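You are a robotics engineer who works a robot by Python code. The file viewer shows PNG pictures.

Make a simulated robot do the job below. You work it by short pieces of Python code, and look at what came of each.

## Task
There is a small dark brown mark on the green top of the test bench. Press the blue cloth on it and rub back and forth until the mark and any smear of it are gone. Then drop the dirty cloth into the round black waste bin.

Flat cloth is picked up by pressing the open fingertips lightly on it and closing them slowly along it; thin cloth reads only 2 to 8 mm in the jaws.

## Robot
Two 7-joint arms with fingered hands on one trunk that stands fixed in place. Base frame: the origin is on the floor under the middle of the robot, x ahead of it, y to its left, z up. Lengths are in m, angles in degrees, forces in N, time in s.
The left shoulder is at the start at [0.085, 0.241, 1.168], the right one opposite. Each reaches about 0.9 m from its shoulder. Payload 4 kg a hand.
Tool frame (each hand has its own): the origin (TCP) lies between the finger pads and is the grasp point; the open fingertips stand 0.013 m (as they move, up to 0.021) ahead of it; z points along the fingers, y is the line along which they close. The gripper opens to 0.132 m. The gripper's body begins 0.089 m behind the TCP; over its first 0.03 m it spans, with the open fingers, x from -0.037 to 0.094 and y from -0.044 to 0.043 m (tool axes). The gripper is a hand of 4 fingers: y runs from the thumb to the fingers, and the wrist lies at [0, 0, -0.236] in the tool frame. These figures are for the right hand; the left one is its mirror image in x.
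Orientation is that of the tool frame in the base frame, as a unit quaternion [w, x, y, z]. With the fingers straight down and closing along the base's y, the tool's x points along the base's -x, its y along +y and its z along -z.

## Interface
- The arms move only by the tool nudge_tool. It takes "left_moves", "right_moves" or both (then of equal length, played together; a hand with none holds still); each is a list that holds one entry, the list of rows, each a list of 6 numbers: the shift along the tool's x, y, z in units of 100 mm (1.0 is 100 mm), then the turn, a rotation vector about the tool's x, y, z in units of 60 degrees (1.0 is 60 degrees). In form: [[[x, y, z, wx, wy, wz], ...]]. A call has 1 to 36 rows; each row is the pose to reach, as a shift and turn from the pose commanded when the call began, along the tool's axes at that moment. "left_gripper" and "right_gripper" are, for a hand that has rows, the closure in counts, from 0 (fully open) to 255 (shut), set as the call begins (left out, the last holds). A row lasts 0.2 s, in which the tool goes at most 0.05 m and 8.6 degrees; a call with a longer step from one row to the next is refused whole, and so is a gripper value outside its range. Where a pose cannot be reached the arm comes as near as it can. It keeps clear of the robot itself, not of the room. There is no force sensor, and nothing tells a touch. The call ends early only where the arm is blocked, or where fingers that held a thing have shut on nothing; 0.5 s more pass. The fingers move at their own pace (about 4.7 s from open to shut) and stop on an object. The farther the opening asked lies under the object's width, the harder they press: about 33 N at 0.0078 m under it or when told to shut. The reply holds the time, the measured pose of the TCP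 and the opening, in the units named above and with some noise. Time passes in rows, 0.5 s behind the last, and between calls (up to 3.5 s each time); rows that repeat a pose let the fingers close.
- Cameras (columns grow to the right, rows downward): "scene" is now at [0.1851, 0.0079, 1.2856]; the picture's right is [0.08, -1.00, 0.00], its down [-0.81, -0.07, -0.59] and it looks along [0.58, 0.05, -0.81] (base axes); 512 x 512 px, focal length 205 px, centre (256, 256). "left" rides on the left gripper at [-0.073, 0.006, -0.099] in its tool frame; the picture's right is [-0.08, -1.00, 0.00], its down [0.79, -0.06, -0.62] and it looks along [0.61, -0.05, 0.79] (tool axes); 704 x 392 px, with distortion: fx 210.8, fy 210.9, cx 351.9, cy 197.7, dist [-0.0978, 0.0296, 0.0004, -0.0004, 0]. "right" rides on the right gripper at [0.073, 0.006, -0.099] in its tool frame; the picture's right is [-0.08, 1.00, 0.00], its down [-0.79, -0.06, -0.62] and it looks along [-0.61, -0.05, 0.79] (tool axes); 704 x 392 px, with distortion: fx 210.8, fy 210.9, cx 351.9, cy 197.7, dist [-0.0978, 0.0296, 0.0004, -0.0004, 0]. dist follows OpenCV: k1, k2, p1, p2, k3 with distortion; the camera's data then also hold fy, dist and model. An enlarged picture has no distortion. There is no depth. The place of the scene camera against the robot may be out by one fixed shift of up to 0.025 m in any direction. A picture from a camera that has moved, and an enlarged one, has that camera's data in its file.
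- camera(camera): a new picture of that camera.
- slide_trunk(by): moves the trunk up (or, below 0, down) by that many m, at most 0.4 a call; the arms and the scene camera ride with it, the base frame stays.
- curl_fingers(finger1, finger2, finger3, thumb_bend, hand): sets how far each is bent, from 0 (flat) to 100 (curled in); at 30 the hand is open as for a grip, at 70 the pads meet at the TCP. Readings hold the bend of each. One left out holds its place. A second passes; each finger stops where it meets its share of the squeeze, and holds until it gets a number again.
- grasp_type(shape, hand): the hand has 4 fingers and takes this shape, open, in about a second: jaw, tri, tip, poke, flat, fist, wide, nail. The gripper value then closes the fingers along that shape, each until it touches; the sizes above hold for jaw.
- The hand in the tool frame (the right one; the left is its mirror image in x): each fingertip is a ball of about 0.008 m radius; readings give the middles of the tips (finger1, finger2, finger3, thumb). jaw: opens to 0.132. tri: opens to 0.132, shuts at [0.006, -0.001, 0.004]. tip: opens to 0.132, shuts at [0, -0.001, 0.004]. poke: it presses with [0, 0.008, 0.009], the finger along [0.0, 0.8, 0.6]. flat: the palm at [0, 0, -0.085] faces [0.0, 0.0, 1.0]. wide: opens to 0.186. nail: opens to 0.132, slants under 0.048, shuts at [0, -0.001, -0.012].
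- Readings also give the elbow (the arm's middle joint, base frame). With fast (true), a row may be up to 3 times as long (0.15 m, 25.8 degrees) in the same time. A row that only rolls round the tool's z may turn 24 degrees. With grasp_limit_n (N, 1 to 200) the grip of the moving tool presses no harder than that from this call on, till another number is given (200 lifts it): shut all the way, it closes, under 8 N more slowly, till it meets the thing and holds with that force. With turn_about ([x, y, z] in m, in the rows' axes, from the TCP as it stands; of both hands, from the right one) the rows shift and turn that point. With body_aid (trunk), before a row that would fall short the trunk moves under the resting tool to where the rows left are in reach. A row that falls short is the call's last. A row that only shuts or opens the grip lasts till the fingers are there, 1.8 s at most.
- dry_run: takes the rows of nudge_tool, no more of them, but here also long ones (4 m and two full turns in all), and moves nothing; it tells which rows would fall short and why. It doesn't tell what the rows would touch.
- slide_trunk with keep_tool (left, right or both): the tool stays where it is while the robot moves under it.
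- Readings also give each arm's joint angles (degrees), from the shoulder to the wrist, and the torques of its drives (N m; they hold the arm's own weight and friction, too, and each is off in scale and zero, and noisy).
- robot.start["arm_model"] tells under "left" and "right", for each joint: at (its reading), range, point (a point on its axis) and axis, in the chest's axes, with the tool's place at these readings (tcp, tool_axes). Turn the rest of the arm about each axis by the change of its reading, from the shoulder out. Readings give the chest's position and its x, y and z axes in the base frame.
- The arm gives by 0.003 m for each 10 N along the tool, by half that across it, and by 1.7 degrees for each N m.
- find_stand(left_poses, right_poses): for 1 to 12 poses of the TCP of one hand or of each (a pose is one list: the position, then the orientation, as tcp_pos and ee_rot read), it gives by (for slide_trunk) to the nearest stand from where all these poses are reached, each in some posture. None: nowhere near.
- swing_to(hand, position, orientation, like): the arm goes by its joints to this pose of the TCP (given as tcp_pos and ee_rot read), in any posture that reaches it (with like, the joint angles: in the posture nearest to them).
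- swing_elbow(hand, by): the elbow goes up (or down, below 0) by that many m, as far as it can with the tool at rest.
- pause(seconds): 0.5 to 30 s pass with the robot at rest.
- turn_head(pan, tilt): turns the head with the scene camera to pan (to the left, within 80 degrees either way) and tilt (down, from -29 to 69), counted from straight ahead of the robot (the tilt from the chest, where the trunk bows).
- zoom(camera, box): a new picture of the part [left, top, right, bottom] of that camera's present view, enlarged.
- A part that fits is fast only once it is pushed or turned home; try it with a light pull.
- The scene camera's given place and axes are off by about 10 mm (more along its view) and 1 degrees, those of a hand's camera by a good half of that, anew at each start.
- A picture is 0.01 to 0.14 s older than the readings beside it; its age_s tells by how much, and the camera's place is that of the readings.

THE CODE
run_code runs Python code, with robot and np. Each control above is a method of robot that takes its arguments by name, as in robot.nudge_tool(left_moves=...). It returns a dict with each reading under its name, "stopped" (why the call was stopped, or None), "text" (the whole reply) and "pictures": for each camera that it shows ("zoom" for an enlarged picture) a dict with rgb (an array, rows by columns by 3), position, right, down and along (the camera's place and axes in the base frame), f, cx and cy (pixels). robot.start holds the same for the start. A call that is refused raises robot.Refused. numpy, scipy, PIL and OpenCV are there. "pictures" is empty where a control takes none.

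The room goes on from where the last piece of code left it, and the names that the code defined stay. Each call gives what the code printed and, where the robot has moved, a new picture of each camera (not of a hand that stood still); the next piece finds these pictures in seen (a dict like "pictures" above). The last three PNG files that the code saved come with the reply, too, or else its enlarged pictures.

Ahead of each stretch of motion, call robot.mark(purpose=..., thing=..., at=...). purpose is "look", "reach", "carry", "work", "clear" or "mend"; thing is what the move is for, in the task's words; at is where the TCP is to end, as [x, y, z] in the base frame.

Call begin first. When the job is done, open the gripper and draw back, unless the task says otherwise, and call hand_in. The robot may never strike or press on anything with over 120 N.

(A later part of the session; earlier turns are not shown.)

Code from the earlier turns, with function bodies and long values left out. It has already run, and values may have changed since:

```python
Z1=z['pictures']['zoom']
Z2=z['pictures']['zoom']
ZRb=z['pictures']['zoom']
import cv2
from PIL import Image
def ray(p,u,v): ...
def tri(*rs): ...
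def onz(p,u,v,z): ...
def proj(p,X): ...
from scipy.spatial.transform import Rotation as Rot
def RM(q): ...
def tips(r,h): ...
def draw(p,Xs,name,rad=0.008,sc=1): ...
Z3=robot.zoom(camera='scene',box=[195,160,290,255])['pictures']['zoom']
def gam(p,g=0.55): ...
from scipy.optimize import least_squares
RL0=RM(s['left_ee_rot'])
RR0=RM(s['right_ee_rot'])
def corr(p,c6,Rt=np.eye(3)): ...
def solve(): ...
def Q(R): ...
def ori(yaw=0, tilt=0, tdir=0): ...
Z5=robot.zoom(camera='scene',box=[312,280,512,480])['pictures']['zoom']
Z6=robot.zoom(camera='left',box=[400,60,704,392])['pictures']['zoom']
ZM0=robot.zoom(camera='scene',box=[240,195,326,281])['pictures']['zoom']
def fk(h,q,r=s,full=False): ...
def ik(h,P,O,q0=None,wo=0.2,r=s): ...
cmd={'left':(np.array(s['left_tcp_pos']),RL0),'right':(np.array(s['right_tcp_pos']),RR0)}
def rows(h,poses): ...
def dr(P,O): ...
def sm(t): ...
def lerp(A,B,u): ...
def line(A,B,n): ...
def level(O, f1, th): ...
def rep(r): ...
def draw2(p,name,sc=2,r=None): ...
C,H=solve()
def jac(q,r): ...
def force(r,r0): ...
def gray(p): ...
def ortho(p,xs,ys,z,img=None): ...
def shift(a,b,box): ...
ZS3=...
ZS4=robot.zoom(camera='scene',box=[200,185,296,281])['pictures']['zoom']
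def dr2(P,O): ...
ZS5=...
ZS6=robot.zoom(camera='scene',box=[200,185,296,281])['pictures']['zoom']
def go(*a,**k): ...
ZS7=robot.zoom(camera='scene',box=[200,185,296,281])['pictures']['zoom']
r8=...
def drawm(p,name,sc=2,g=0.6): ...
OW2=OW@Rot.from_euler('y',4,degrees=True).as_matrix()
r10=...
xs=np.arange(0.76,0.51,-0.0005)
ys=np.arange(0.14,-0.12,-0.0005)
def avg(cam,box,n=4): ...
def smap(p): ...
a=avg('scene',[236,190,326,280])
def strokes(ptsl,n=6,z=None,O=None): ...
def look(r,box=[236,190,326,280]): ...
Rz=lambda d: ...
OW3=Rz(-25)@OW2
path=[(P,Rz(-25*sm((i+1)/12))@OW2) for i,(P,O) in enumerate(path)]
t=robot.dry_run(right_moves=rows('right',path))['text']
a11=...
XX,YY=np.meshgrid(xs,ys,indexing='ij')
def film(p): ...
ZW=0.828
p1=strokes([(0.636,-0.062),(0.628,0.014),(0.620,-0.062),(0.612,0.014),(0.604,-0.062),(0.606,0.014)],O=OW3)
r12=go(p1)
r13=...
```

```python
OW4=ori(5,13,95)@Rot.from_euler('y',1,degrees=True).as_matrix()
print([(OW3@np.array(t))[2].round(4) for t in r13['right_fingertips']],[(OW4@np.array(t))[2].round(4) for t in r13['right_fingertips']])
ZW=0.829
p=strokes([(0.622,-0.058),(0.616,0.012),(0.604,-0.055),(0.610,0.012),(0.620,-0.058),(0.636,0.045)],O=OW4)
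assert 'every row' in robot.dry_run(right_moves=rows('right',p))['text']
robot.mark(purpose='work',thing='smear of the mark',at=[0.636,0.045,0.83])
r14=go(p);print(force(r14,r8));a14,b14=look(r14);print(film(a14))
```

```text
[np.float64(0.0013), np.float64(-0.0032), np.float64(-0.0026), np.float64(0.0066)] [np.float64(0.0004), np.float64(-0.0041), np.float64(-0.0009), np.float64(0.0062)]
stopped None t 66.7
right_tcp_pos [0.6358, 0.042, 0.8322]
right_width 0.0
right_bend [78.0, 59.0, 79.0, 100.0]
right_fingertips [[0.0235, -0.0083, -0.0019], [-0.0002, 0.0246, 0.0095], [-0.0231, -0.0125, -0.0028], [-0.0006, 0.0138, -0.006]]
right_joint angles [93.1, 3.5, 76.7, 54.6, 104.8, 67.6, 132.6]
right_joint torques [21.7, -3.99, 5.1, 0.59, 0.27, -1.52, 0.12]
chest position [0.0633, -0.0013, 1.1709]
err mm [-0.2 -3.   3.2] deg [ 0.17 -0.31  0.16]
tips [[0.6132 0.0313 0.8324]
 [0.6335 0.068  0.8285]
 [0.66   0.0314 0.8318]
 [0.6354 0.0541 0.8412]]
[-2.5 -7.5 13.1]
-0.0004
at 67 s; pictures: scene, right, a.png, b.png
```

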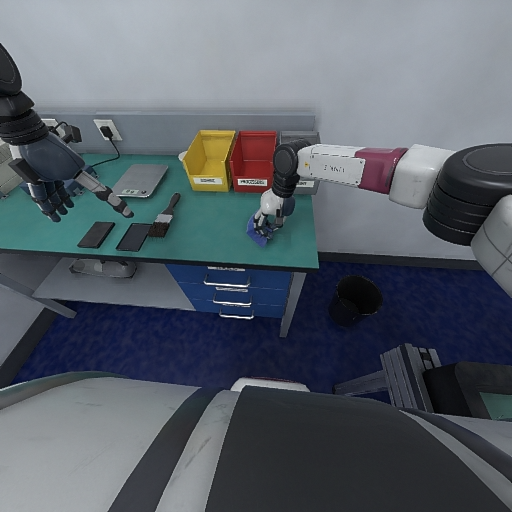

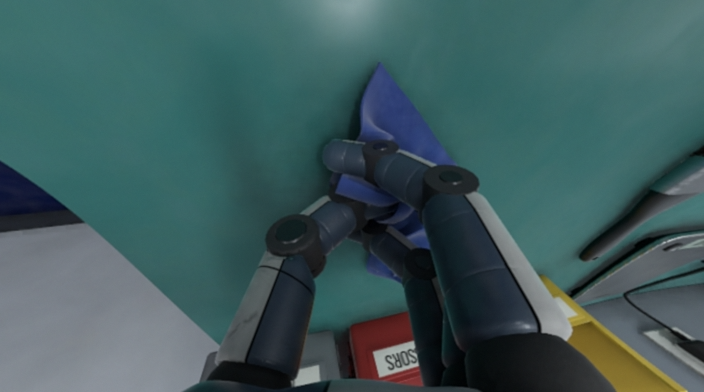

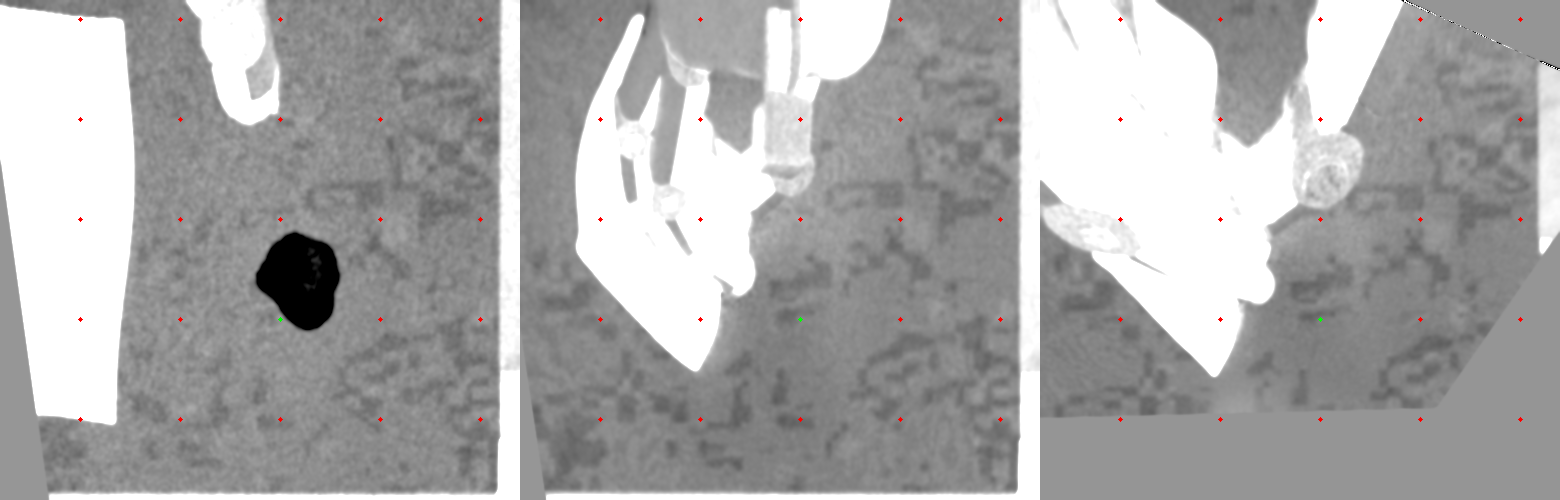

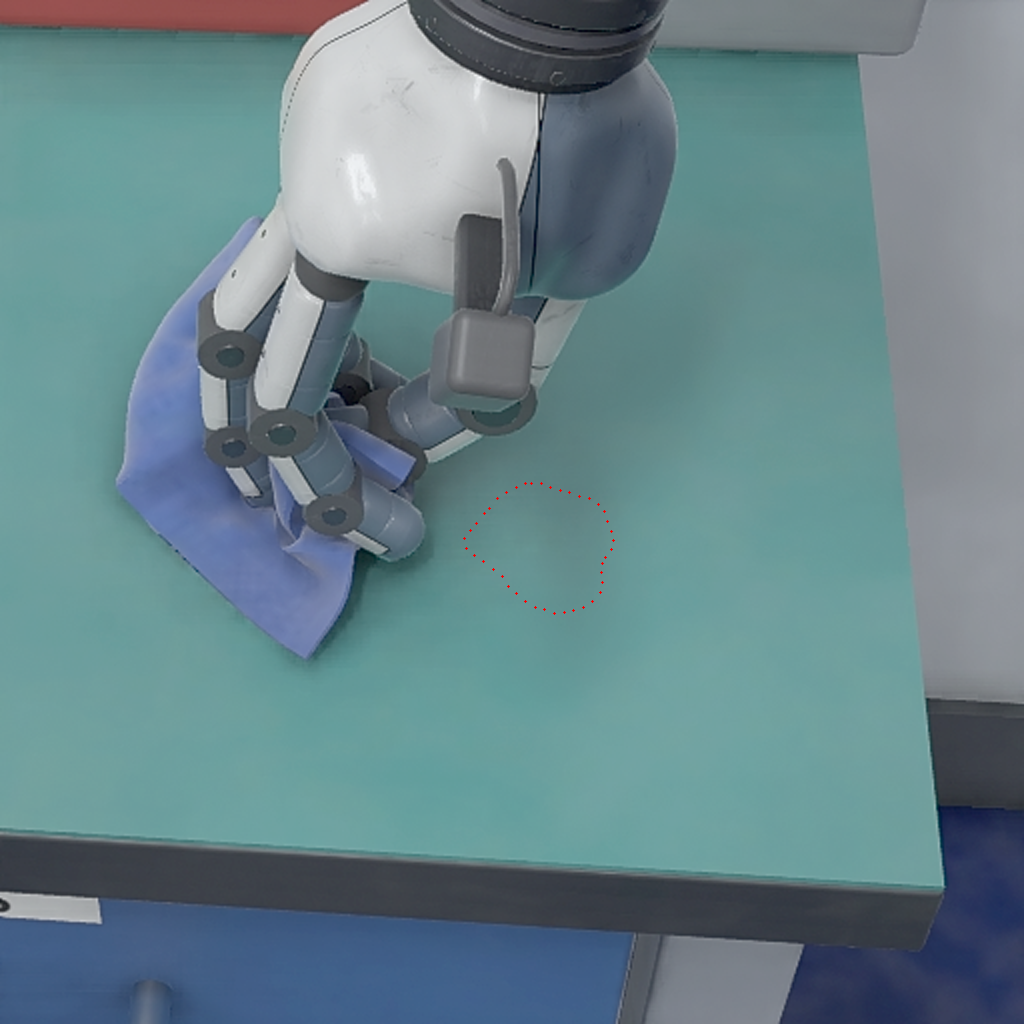

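```python
A0=cmd['right'];n=11;path=[]
OC=ori(0,15,20)
for i in range(n):
    t=(i+1)/n;u=sm(t)
    P,O=lerp(A0,([0.645,0.015,1.02],OC),u**2);P[2]=A0[0][2]+(1.02-A0[0][2])*u
    path.append((P,O))
t=robot.dry_run(right_moves=rows('right',path))['text'];print(t)
if 'every row' in t:
    robot.mark(purpose='carry',thing='dirty cloth',at=[0.72,-0.458,0.62])
    r15=go(path);a15,b15=look(r15);print(film(a15))
    ZS15=robot.zoom(camera='scene',box=[205,130,335,260])['pictures']['zoom'];draw(gam(ZS15,0.7),[],'c.png',sc=2)
```

```text
every row is in reach
right fingertips at the last pose, as now bent (base frame): [[0.621, 0.007, 1.014], [0.645, 0.04, 1.012], [0.665, 0.002, 1.026], [0.642, 0.028, 1.026]]
stopped None t 69.4
right_tcp_pos [0.643, 0.0144, 1.0171]
right_width 0.0
right_bend [78.0, 58.0, 79.0, 100.0]
right_fingertips [[0.0235, -0.0083, -0.0019], [-0.0002, 0.0246, 0.0095], [-0.0231, -0.0125, -0.0028], [-0.0001, 0.0159, -0.0064]]
right_joint angles [115.0, 10.2, 76.8, 75.3, 98.8, 74.2, 154.3]
right_joint torques [25.82, 0.82, 7.85, -2.3, -0.09, -0.32, -0.03]
chest position [0.0651, 0.0004, 1.1695]
err mm [-2.  -0.6 -2.9] deg [ 0.05  0.09 -0.11]
tips [[0.6198 0.0063 1.0125]
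 [0.6453 0.0397 1.0102]
 [0.6648 0.0014 1.0243]
 [0.6414 0.0297 1.0247]]
0.0067
at 74 s; pictures: scene, right, a.png, b.png, c.png
```

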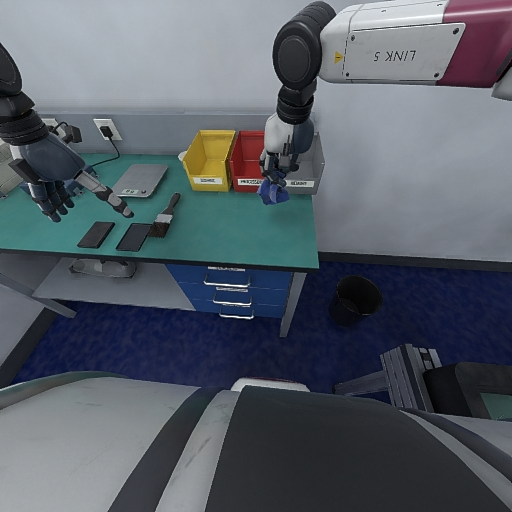

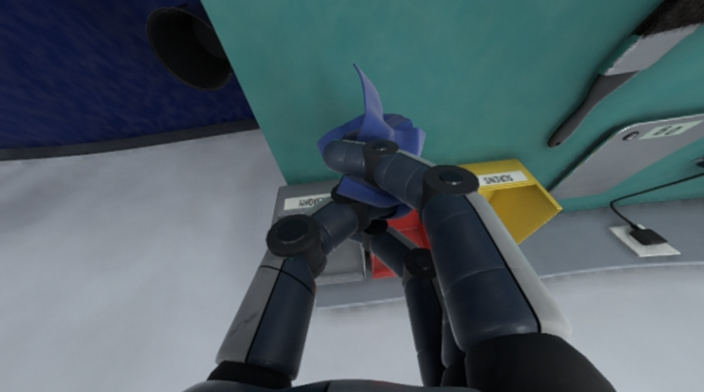

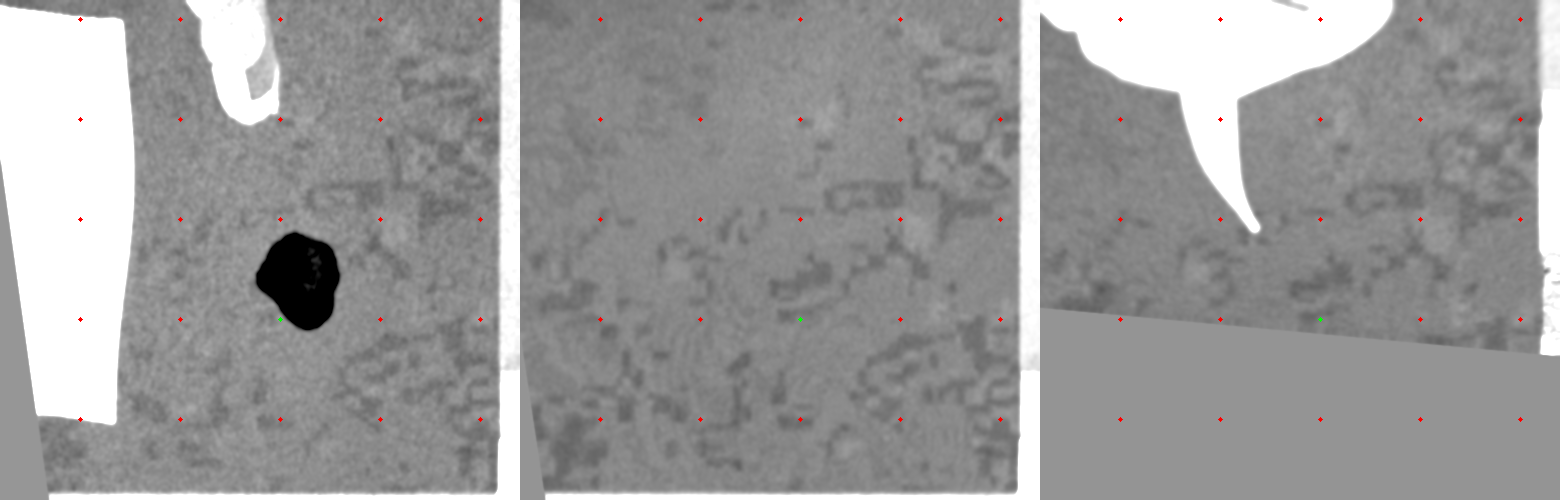

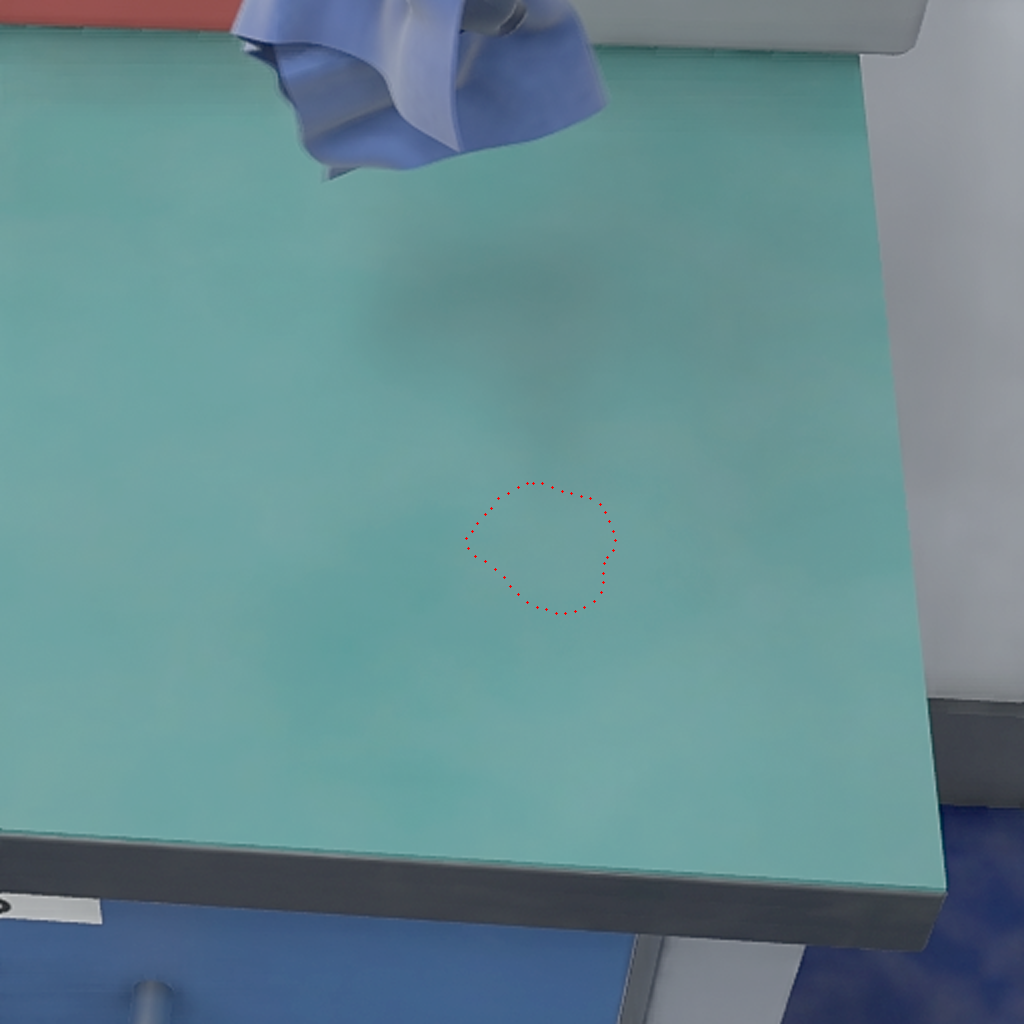

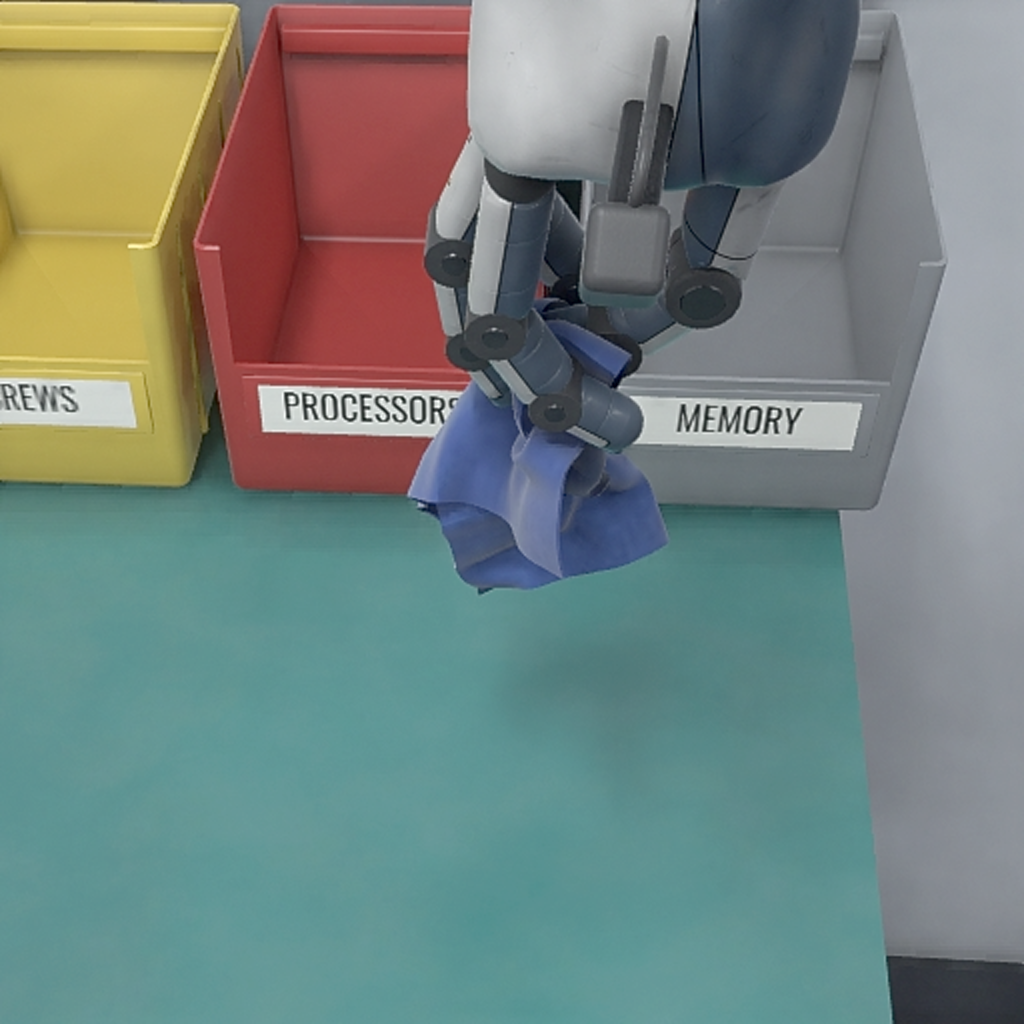

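```python
def ratio(o):
    b=cv2.GaussianBlur(o.astype(np.float32),(0,0),1.5);return (b[...,2]+1)/(b[...,1]+1)
old=np.mean([ortho(corr(p,C[0]),xs,ys,H) for p in (ZM0,Z1,Z3,ZS3,ZS4,ZS5,ZS6,ZS7)[0:2]+(ZS3,ZS4,ZS5,ZS6,ZS7)],0)
ro,rn=ratio(old),ratio(ortho(a15,xs,ys,H))
f=lambda r:np.clip(128+(r-np.median(r[340:420,220:340]))*2500,0,255).astype(np.uint8)
im=np.hstack([f(ro)[160:440,190:370],f(rn)[160:440,190:370],f(rn-ro)[160:440,190:370]])
Image.fromarray(cv2.resize(im,None,fx=2.5,fy=2.5,interpolation=cv2.INTER_CUBIC)).save('a.png')
# bin rim: circle fit from two cameras
rimS=[(186,228),(200,196),(225,180),(258,177),(300,188),(335,212),(358,245),(365,278),(355,307),(325,329),(292,333),(255,324),(222,303),(197,273)]
rimR=[(254,190),(262,150),(290,113),(352,94),(415,117),(443,155),(452,198),(440,245),(405,278),(352,292),(300,277),(265,238)]
def rimpts(z): return np.array([onz(corr(Z2,C[0]),*p,z)[:2] for p in rimS]),np.array([onz(corr(ZRb,C[2],RR0),*p,z)[:2] for p in rimR])
def circ(P):
    S=least_squares(lambda v:np.hypot(P[:,0]-v[0],P[:,1]-v[1])-v[2],[0.7,-0.45,0.1]);return S.x.round(4)
for z in (0.26,0.28,0.30): print(z,[circ(P) for P in rimpts(z)])
print('conveyor corner',tri(ray(corr(Z5,C[0]),175,192),ray(corr(Z6,C[1],RL0),345,131)))
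for z,tl in ((0.66,25),(0.63,25),(0.62,30),(0.60,35),(0.58,40)):
    T=([0.715,-0.458,z],ori(-15,tl,-19))
    print(z,tl,robot.dry_run(right_moves=rows('right',[([0.68,-0.3,1.0],ori(-10,20,-10)),T]))['text'].split('\n')[0][:200])
```

```text
0.26 [array([ 0.7431, -0.4698,  0.1196]), array([ 0.7413, -0.4611,  0.1208])]
0.28 [array([ 0.7325, -0.4604,  0.1173]), array([ 0.7344, -0.4595,  0.118 ])]
0.3 [array([ 0.7218, -0.4509,  0.115 ]), array([ 0.7275, -0.458 ,  0.1152])]
conveyor corner (array([ 0.3469, -0.3168,  0.6255]), [0.0, 0.0])
0.66 25 every row is in reach
0.63 25 every row is in reach
0.62 30 every row is in reach
0.6 35 every row is in reach
0.58 40 every row is in reach
at 74 s; pictures: scene, a.png
```

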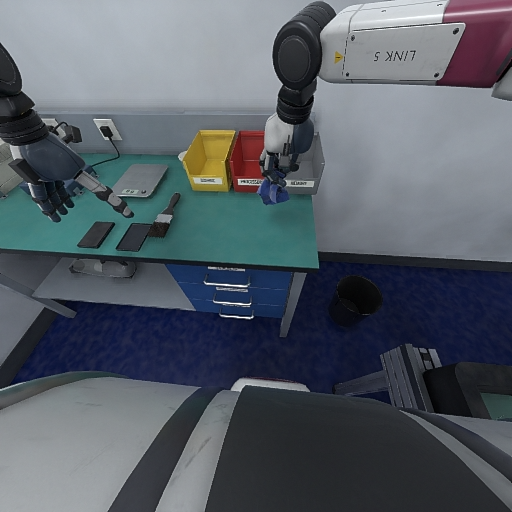

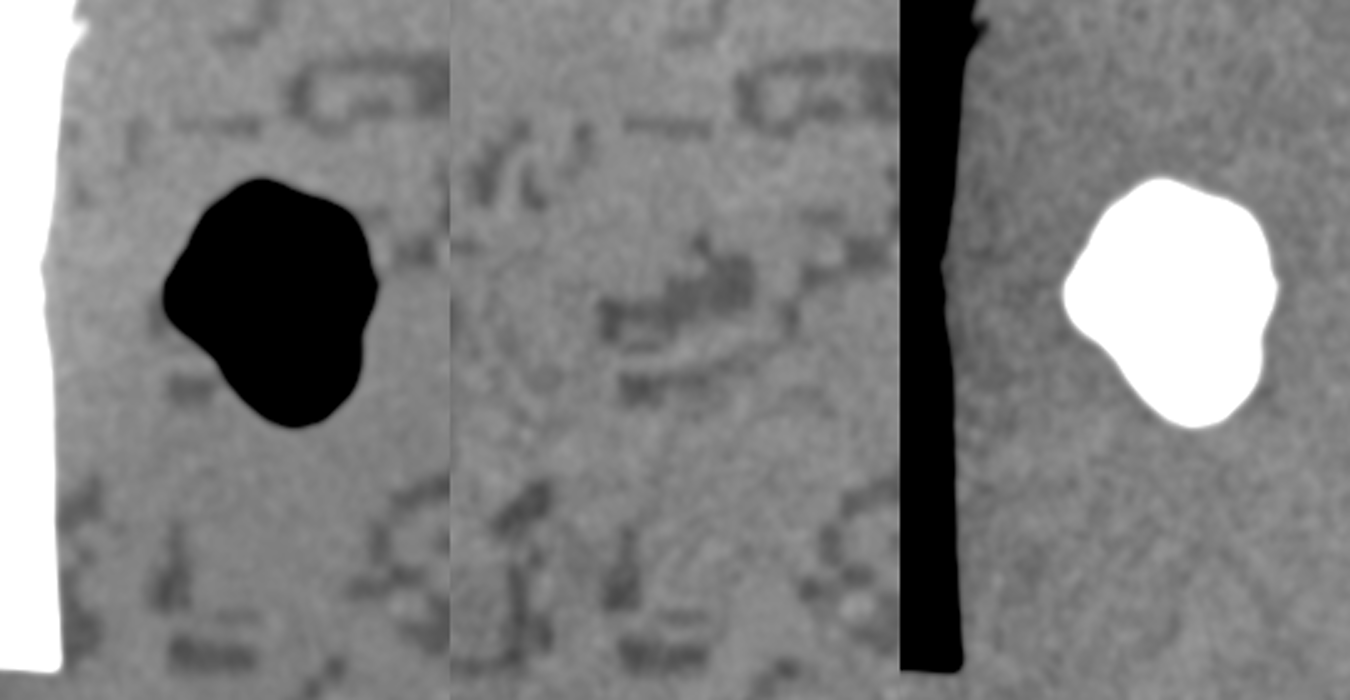

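```python
print('housing corner',tri(ray(corr(Z5,C[0]),374,213),ray(corr(Z6,C[1],RL0),414,224)))
from scipy.interpolate import BPoly
A0=cmd['right'];OB=ori(-15,28,-19);PB=np.array([0.727,-0.465,0.64])
cp=np.array([A0[0],[0.67,-0.27,1.04],[0.715,-0.465,1.0],PB])
bz=BPoly(cp[:,None,:],[0,1]);uu=np.linspace(0,1,400);PP=bz(uu);sl=np.r_[0,np.cumsum(np.linalg.norm(np.diff(PP,axis=0),axis=1))]
n=28;path=[];q=r15['right_joint angles']
for i in range(n):
    u=sm((i+1)/n);P=bz(np.interp(u*sl[-1],sl,uu));O=lerp(A0,(PB,OB),u)[1];path.append((P,O))
    q=ik('right',P,O,q0=q)[0]
    if i%3==0: 
        pp=fk('right',q,full=True)[2];print(P.round(3),q,'elbow',pp[3].round(2),'wrist',pp[5].round(2))
print(robot.dry_run(right_moves=rows('right',path))['text'])
```

```text
housing corner (array([ 0.2898, -0.345 ,  0.8492]), [0.0036, 0.0036])
[0.645 0.013 1.02 ] [115.  10.  77.  75.  99.  74. 154.] elbow [ 0.41 -0.27  1.26] wrist [ 0.59 -0.    1.25]
[ 0.648 -0.021  1.022] [116.  15.  76.  79.  99.  74. 154.] elbow [ 0.41 -0.3   1.27] wrist [ 0.59 -0.04  1.25]
[ 0.656 -0.092  1.024] [118.  24.  73.  84.  97.  73. 151.] elbow [ 0.39 -0.35  1.27] wrist [ 0.59 -0.11  1.25]
[ 0.668 -0.192  1.018] [120.  35.  70.  88.  95.  71. 146.] elbow [ 0.36 -0.41  1.27] wrist [ 0.59 -0.2   1.25]
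[ 0.686 -0.304  0.988] [117.  45.  67.  86.  91.  67. 137.] elbow [ 0.34 -0.46  1.24] wrist [ 0.6  -0.3   1.21]
[ 0.704 -0.398  0.912] [110.  50.  64.  78.  87.  57. 130.] elbow [ 0.32 -0.49  1.21] wrist [ 0.62 -0.38  1.13]
[ 0.717 -0.445  0.81 ] [ 98.  48.  62.  67.  85.  44. 128.] elbow [ 0.33 -0.48  1.15] wrist [ 0.62 -0.43  1.02]
[ 0.724 -0.461  0.72 ] [ 86.  41.  62.  53.  86.  34. 127.] elbow [ 0.35 -0.45  1.1 ] wrist [ 0.62 -0.43  0.93]
[ 0.726 -0.465  0.661] [ 77.  34.  64.  39.  91.  29. 122.] elbow [ 0.36 -0.41  1.05] wrist [ 0.62 -0.43  0.87]
[ 0.727 -0.465  0.64 ] [ 73.  30.  66.  31.  95.  28. 116.] elbow [ 0.36 -0.39  1.03] wrist [ 0.62 -0.42  0.85]
every row is in reach
right fingertips at the last pose, as now bent (base frame): [[0.703, -0.467, 0.63], [0.737, -0.442, 0.63], [0.741, -0.481, 0.652], [0.727, -0.45, 0.643]]
at 74 s; pictures: scene
```

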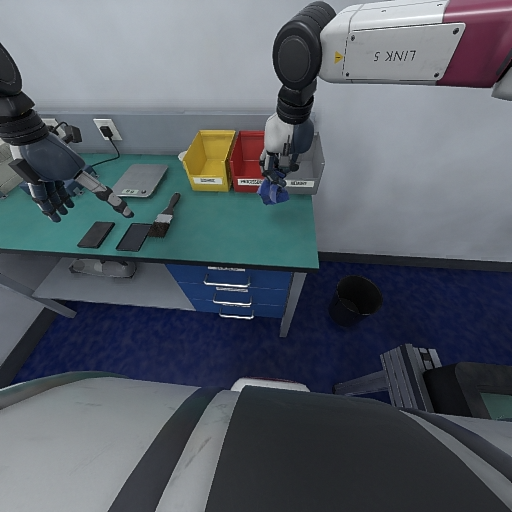

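```python
robot.mark(purpose='carry',thing='dirty cloth',at=[0.727,-0.465,0.64])
r16=go(path)
a16=corr(avg('scene',[236,190,326,280]),C[0]);print(film(a16))
Image.fromarray(np.hstack([smap(a16),ortho(a16,xs,ys,H).clip(0,255).astype(np.uint8)])).save('a.png')
ZS16=robot.zoom(camera='scene',box=[310,200,450,340])['pictures']['zoom']
ZR16=robot.zoom(camera='right',box=[220,0,500,220])['pictures']['zoom']
RR16=RM(r16['right_ee_rot'])
pl=[[0.730,-0.450,z] for z in (0.63,0.55,0.5,0.282)]
draw(gam(corr(ZS16,C[0])),pl,'b.png',sc=2,rad=0.004);draw(gam(corr(ZR16,C[2],RR16)),pl,'c.png',sc=2,rad=0.002)
```

```text
stopped None t 79.8
right_tcp_pos [0.7254, -0.4656, 0.6388]
right_width 0.0
right_bend [78.0, 59.0, 79.0, 100.0]
right_fingertips [[0.0235, -0.0083, -0.0019], [-0.0002, 0.0246, 0.0095], [-0.0231, -0.0125, -0.0028], [0.0001, 0.0158, -0.0059]]
right_joint angles [72.1, 30.7, 69.5, 30.6, 91.9, 28.4, 115.9]
right_joint torques [24.62, 4.09, 3.66, -2.89, -0.18, -0.69, 0.04]
chest position [0.0652, 0.0005, 1.1694]
err mm [-1.6 -0.6 -1.2] deg [-0.07  0.27  0.05]
tips [[ 0.7022 -0.4681  0.6299]
 [ 0.7363 -0.4434  0.6296]
 [ 0.7407 -0.4823  0.6524]
 [ 0.7269 -0.4494  0.6434]]
0.0051
at 84 s; pictures: scene, right, a.png, b.png, c.png
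```

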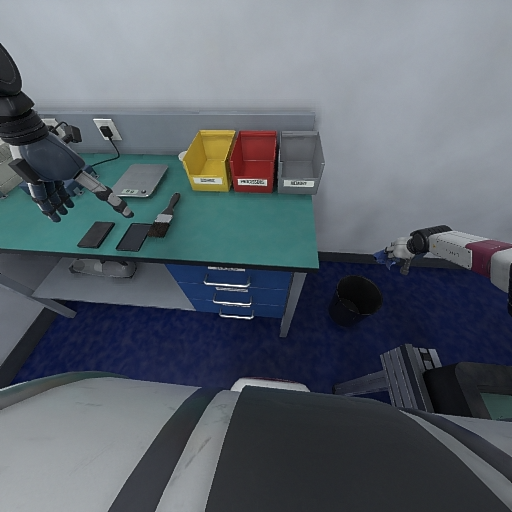

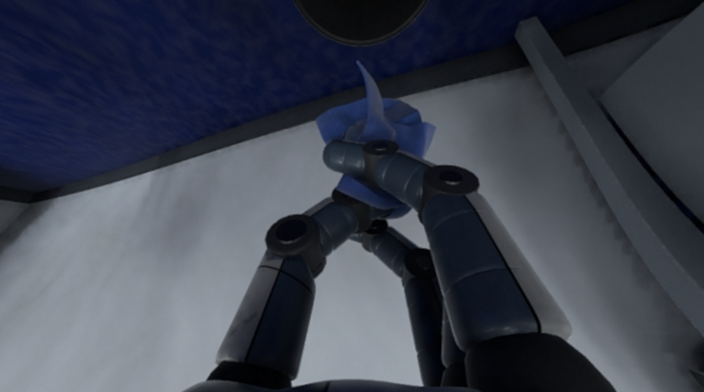

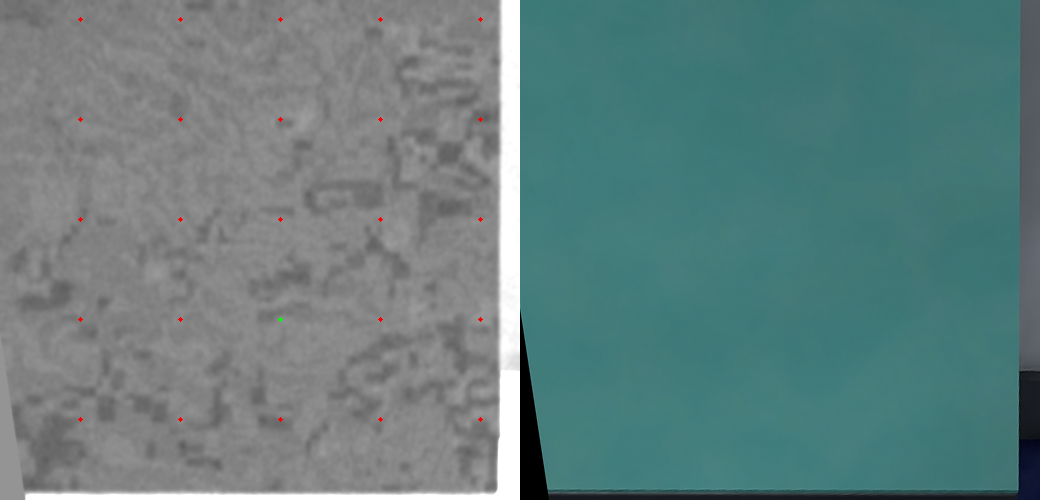

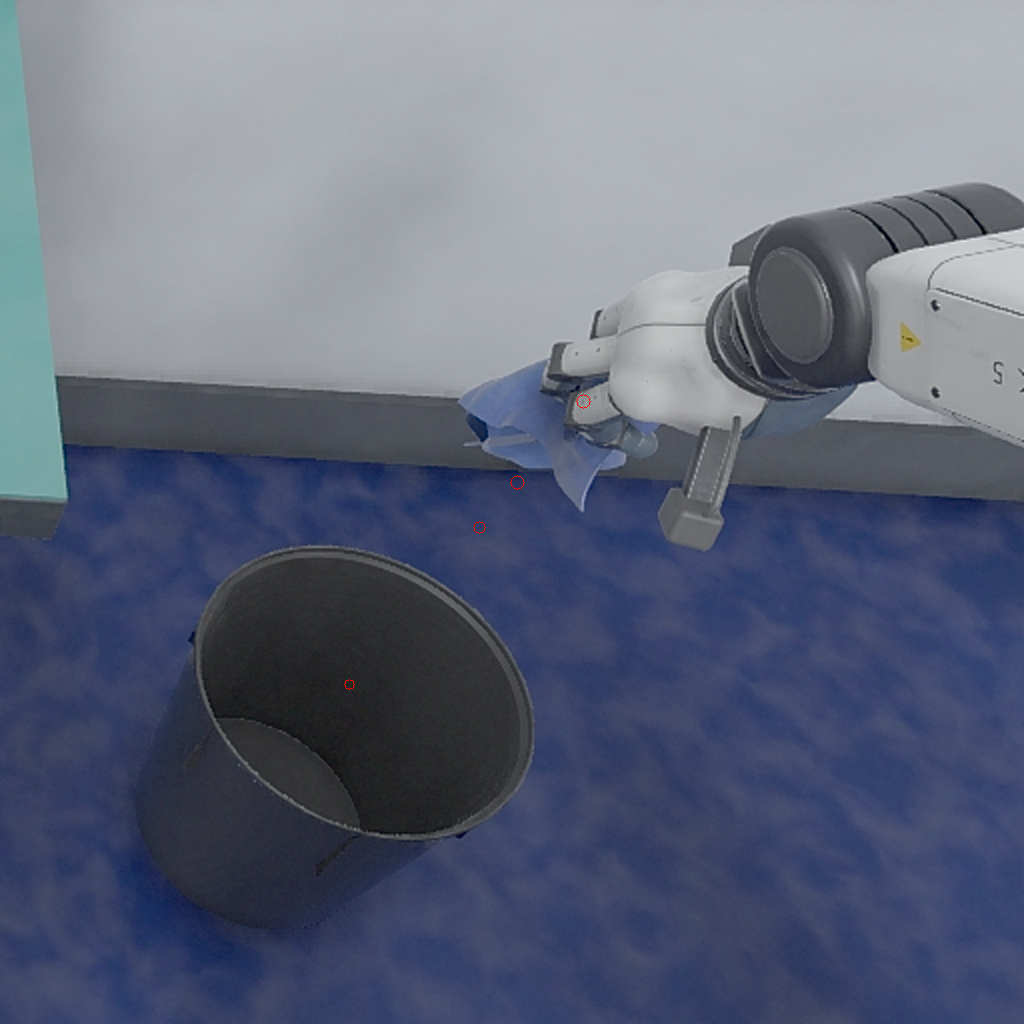

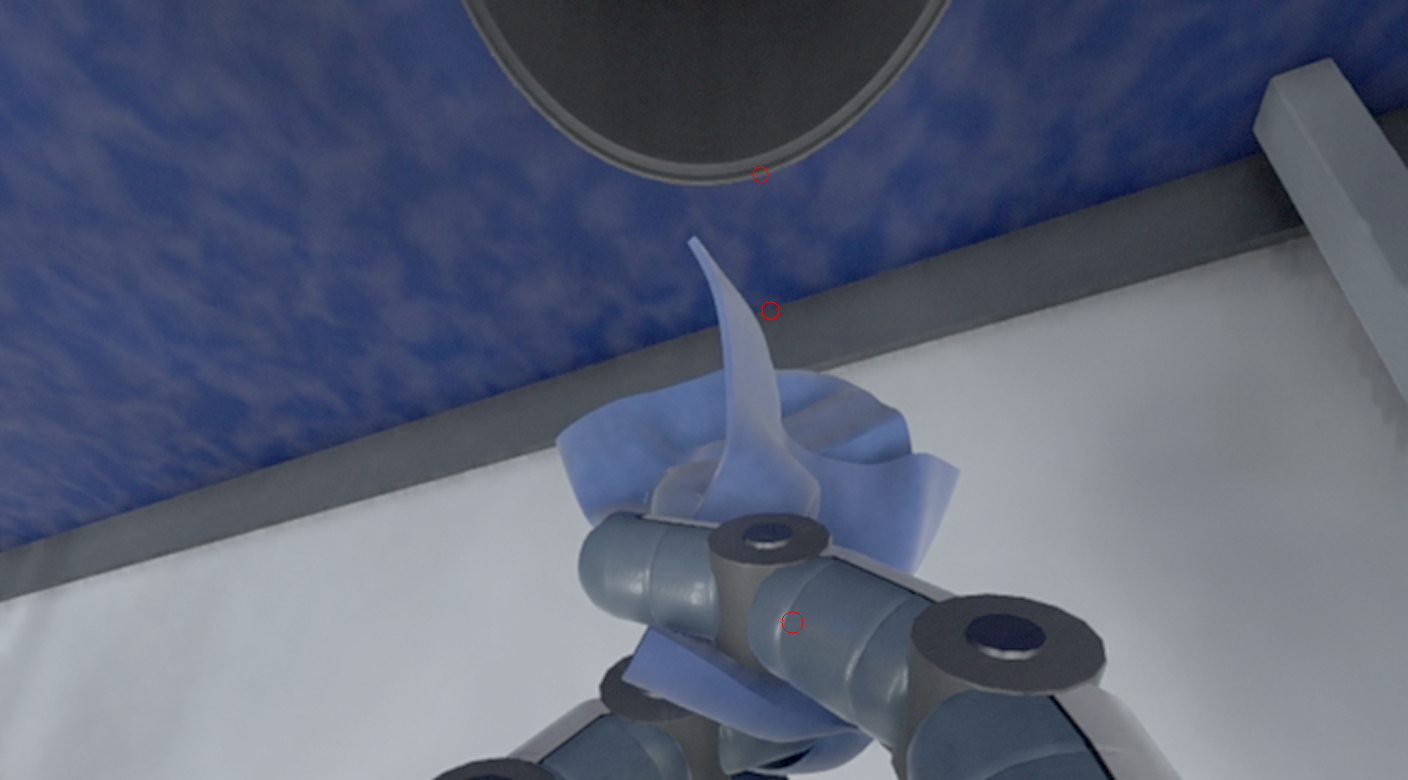

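```python
pc=corr(ZR16,C[2],RR16)
print('rim radii',[round(float(np.hypot(*(onz(pc,u/2,v/2,0.282)[:2]-[0.733,-0.459]))),3) for u,v in [(463,0),(560,130),(695,186),(850,130),(951,0)]])
path=line(cmd['right'],([0.708,-0.461,0.615],ori(-15,27,-19)),4)
t=robot.dry_run(right_moves=rows('right',path))['text'];print(t)
if 'every row' in t:
    r17=go(path)
    robot.mark(purpose='clear',thing='dirty cloth',at=[0.708,-0.461,0.615])
    r18=go([cmd['right']]*2,right_gripper=0)
    ZS18=robot.zoom(camera='scene',box=[310,210,440,340])['pictures']['zoom'];draw(gam(ZS18,0.5),[],'a.png',sc=2)
```

```text
rim radii [0.118, 0.12, 0.121, 0.12, 0.116]
every row is in reach
right fingertips at the last pose, as now bent (base frame): [[0.684, -0.463, 0.605], [0.718, -0.438, 0.605], [0.722, -0.477, 0.627], [0.709, -0.446, 0.618]]
stopped None t 89.9
right_tcp_pos [0.7071, -0.4612, 0.6135]
right_width 0.0
right_bend [78.0, 59.0, 79.0, 100.0]
right_fingertips [[0.0235, -0.0083, -0.0019], [-0.0002, 0.0246, 0.0095], [-0.0231, -0.0125, -0.0028], [0.0001, 0.0158, -0.0059]]
right_joint angles [70.0, 31.0, 68.1, 32.3, 90.4, 26.0, 119.3]
right_joint torques [24.38, 4.12, 4.49, -2.57, -0.03, -0.66, 0.02]
chest position [0.0653, 0.0005, 1.1693]
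err mm [-0.9 -0.2 -1.5] deg [ 0.   -0.25  0.13]
tips [[ 0.6838 -0.4637  0.6047]
 [ 0.7179 -0.4389  0.6044]
 [ 0.7225 -0.478   0.6269]
 [ 0.7086 -0.4451  0.6182]]
stopped None t 91.6
right_tcp_pos [0.7073, -0.4611, 0.6137]
right_width 0.1314
right_bend [29.0, 30.0, 31.0, 30.0]
right_fingertips [[0.0226, 0.0752, 0.005], [0.0001, 0.0738, 0.0043], [-0.0234, 0.0725, 0.0053], [0.0001, -0.0744, 0.0036]]
right_joint angles [70.0, 31.0, 68.1, 32.3, 90.4, 26.0, 119.2]
right_joint torques [24.65, 4.78, 4.05, -2.73, -0.06, -0.66, 0.03]
chest position [0.0652, 0.0005, 1.1693]
err mm [-0.7 -0.1 -1.3] deg [-0.02 -0.39  0.12]
tips [[ 0.7099 -0.3843  0.5966]
 [ 0.7286 -0.3906  0.6076]
 [ 0.7489 -0.3972  0.6175]
 [ 0.6891 -0.5333  0.6127]]
at 93 s; pictures: scene, right, a.png
```

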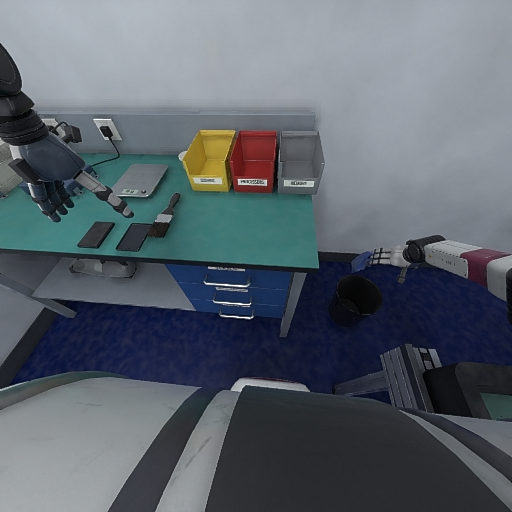

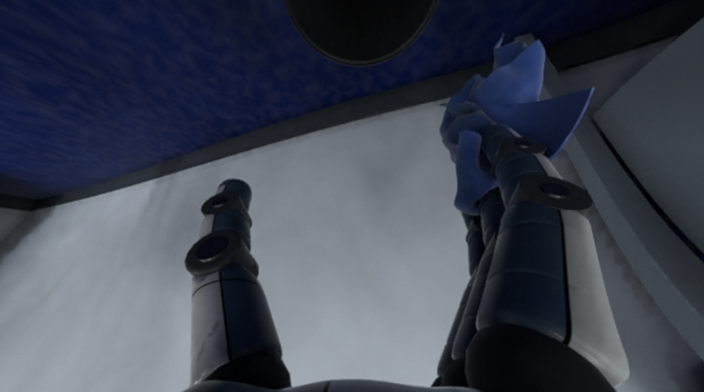

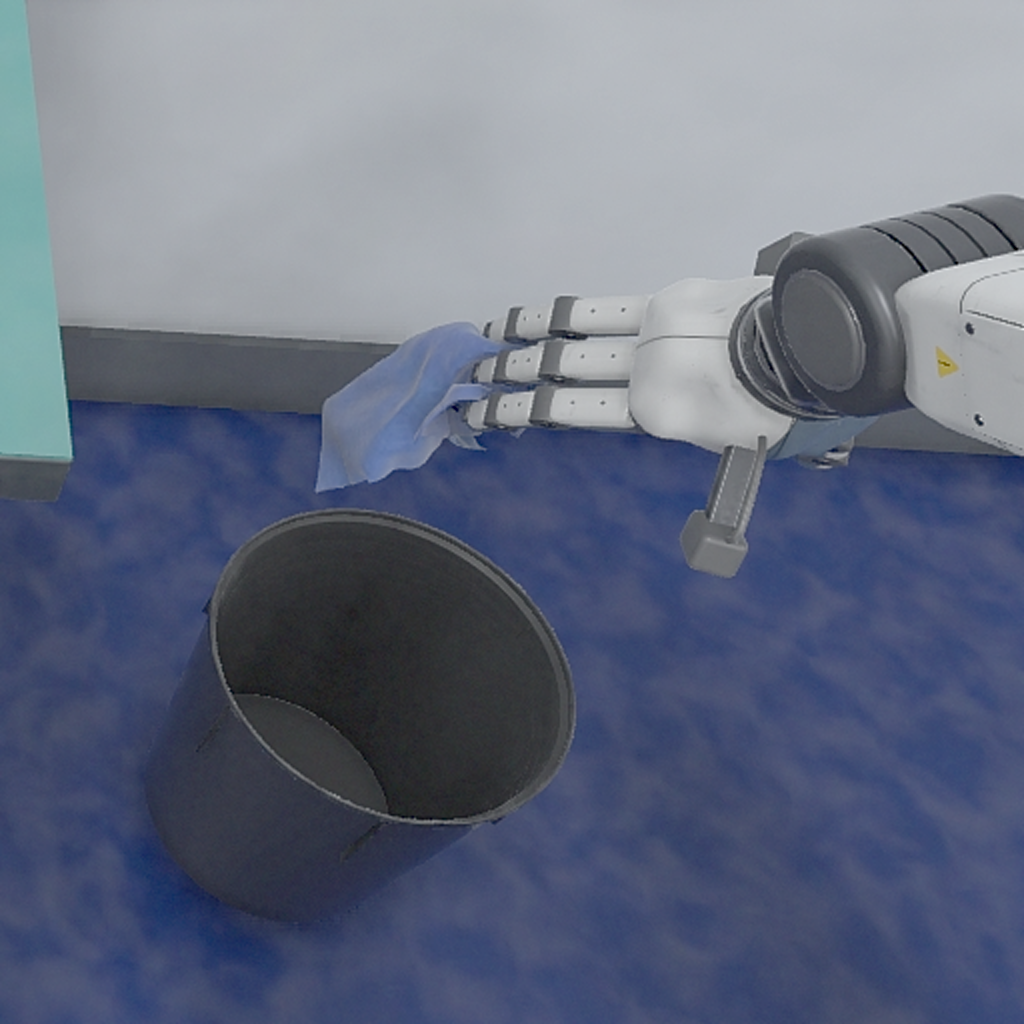

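```python
ZS18b=avg('scene',[348,238,392,282]);ZS18b['rgb']=ZS18b['rgb'].astype(np.uint8)
ZR18=avg('right',[410,20,620,240]);ZR18['rgb']=ZR18['rgb'].astype(np.uint8)
RR18=RM(r18['right_ee_rot'])
draw(gam(corr(ZS18b,C[0]),0.6),tips(r18,'right'),'a.png',sc=2);draw(gam(corr(ZR18,C[2],RR18),0.45),tips(r18,'right'),'b.png',sc=2)
```

```text
at 93 s; pictures: a.png, b.png
```

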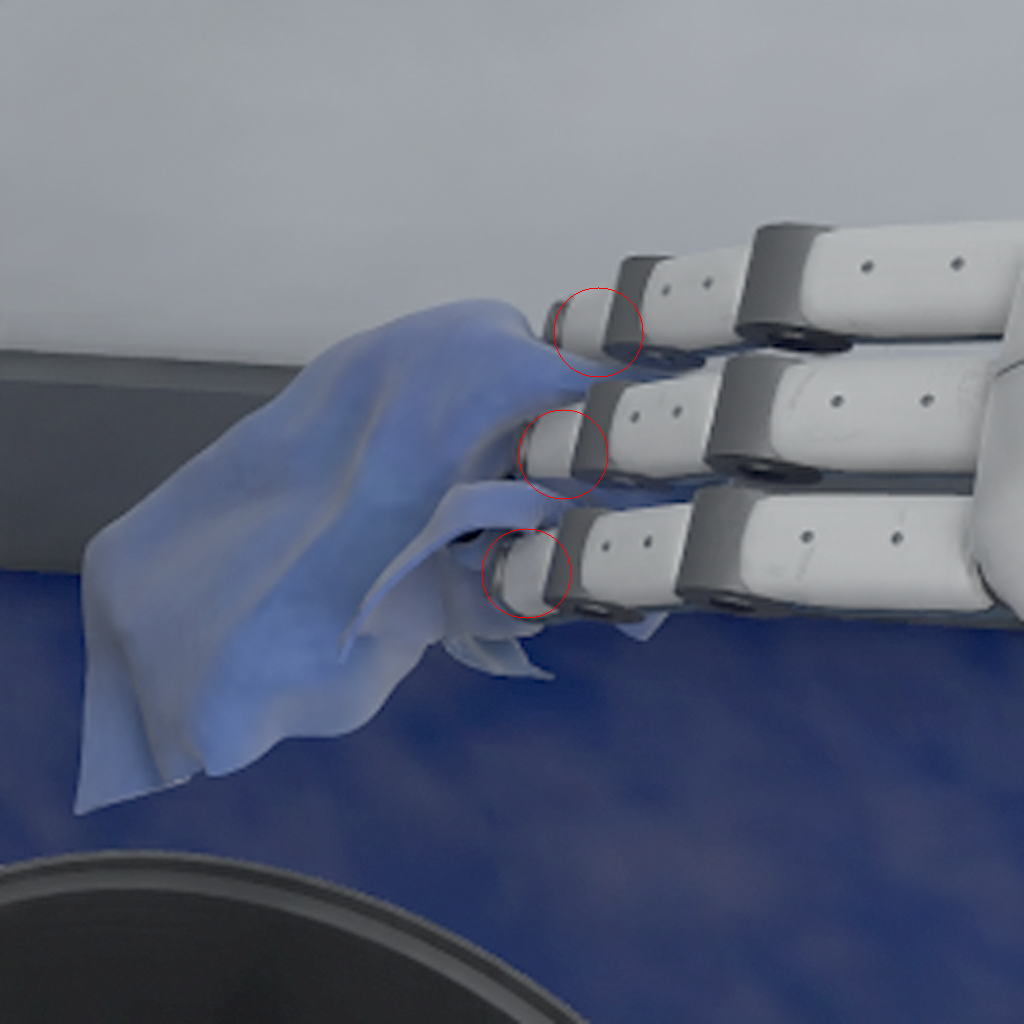

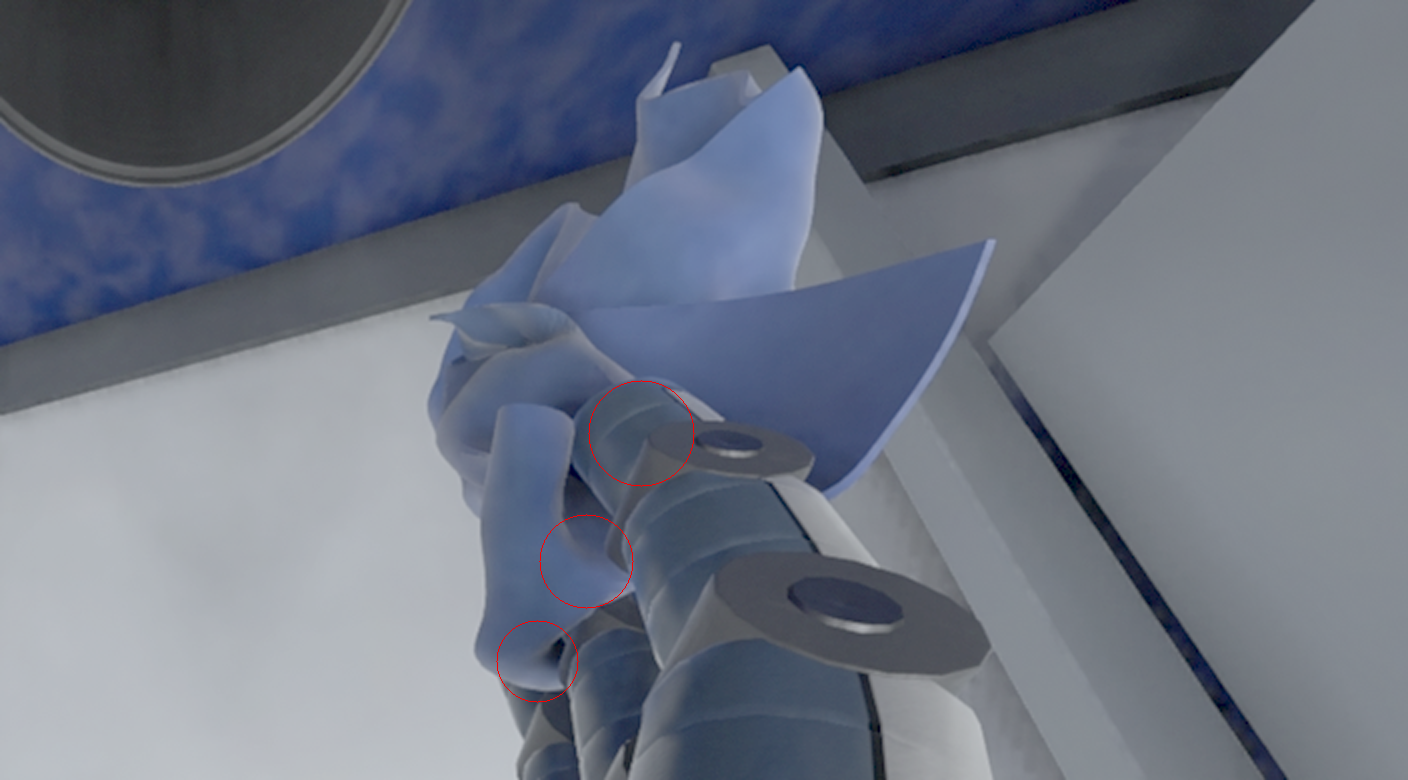

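```python
Sa,Ra=corr(ZS18b,C[0]),corr(ZR18,C[2],RR18)
for a_,b_ in [((78,812),(676,43)),((343,660),(992,241)),((553,678),(430,319)),((215,775),(801,68))]:
    print(tri(ray(Sa,a_[0]/2,a_[1]/2),ray(Ra,b_[0]/2,b_[1]/2)))
for z in (0.58,0.56,0.54): print(onz(Sa,330/2,540/2,z),onz(Ra,620/2,300/2,z))
for P,tl in (([0.70,-0.535,0.65],27),([0.70,-0.535,0.63],27),([0.70,-0.535,0.615],27),([0.70,-0.535,0.615],31)):
    print(P,tl,robot.dry_run(right_moves=rows('right',line(cmd['right'],(P,ori(-15,tl,-28)),8)))['text'])
```

```text
(array([ 0.7247, -0.3461,  0.4886]), [0.0002, 0.0002])
(array([ 0.6927, -0.3514,  0.591 ]), [0.0001, 0.0001])
(array([ 0.7165, -0.4073,  0.5563]), [0.0004, 0.0004])
(array([ 0.7014, -0.3497,  0.5395]), [0.0003, 0.0003])
[ 0.7271 -0.3605  0.58  ] [ 0.6991 -0.3853  0.58  ]
[ 0.742  -0.3711  0.56  ] [ 0.7206 -0.3754  0.56  ]
[ 0.757  -0.3818  0.54  ] [ 0.7421 -0.3655  0.54  ]
[0.7, -0.535, 0.65] 27 every row is in reach
right fingertips at the last pose, as now bent (base frame): [[0.702, -0.461, 0.626], [0.722, -0.465, 0.637], [0.742, -0.471, 0.647], [0.679, -0.608, 0.653]]
[0.7, -0.535, 0.63] 27 every row is in reach
right fingertips at the last pose, as now bent (base frame): [[0.702, -0.461, 0.606], [0.722, -0.465, 0.617], [0.742, -0.471, 0.627], [0.679, -0.608, 0.633]]
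[0.7, -0.535, 0.615] 27 right hand would fall short: row 6, 7, 8 (row 6: the arm is stretched; short by 0.013 m and 1.0 degrees; the last pose is in reach with the trunk moved by -0.1 m; with body_aid the robot looks for a place from which the rows are in reach)
right fingertips at the last pose, as now bent (base frame): [[0.702, -0.461, 0.591], [0.722, -0.465, 0.602], [0.742, -0.471, 0.612], [0.679, -0.608, 0.618]]
[0.7, -0.535, 0.615] 31 every row is in reach
right fingertips at the last pose, as now bent (base frame): [[0.703, -0.461, 0.589], [0.723, -0.466, 0.601], [0.742, -0.471, 0.612], [0.679, -0.608, 0.619]]
at 93 s; pictures: scene
```

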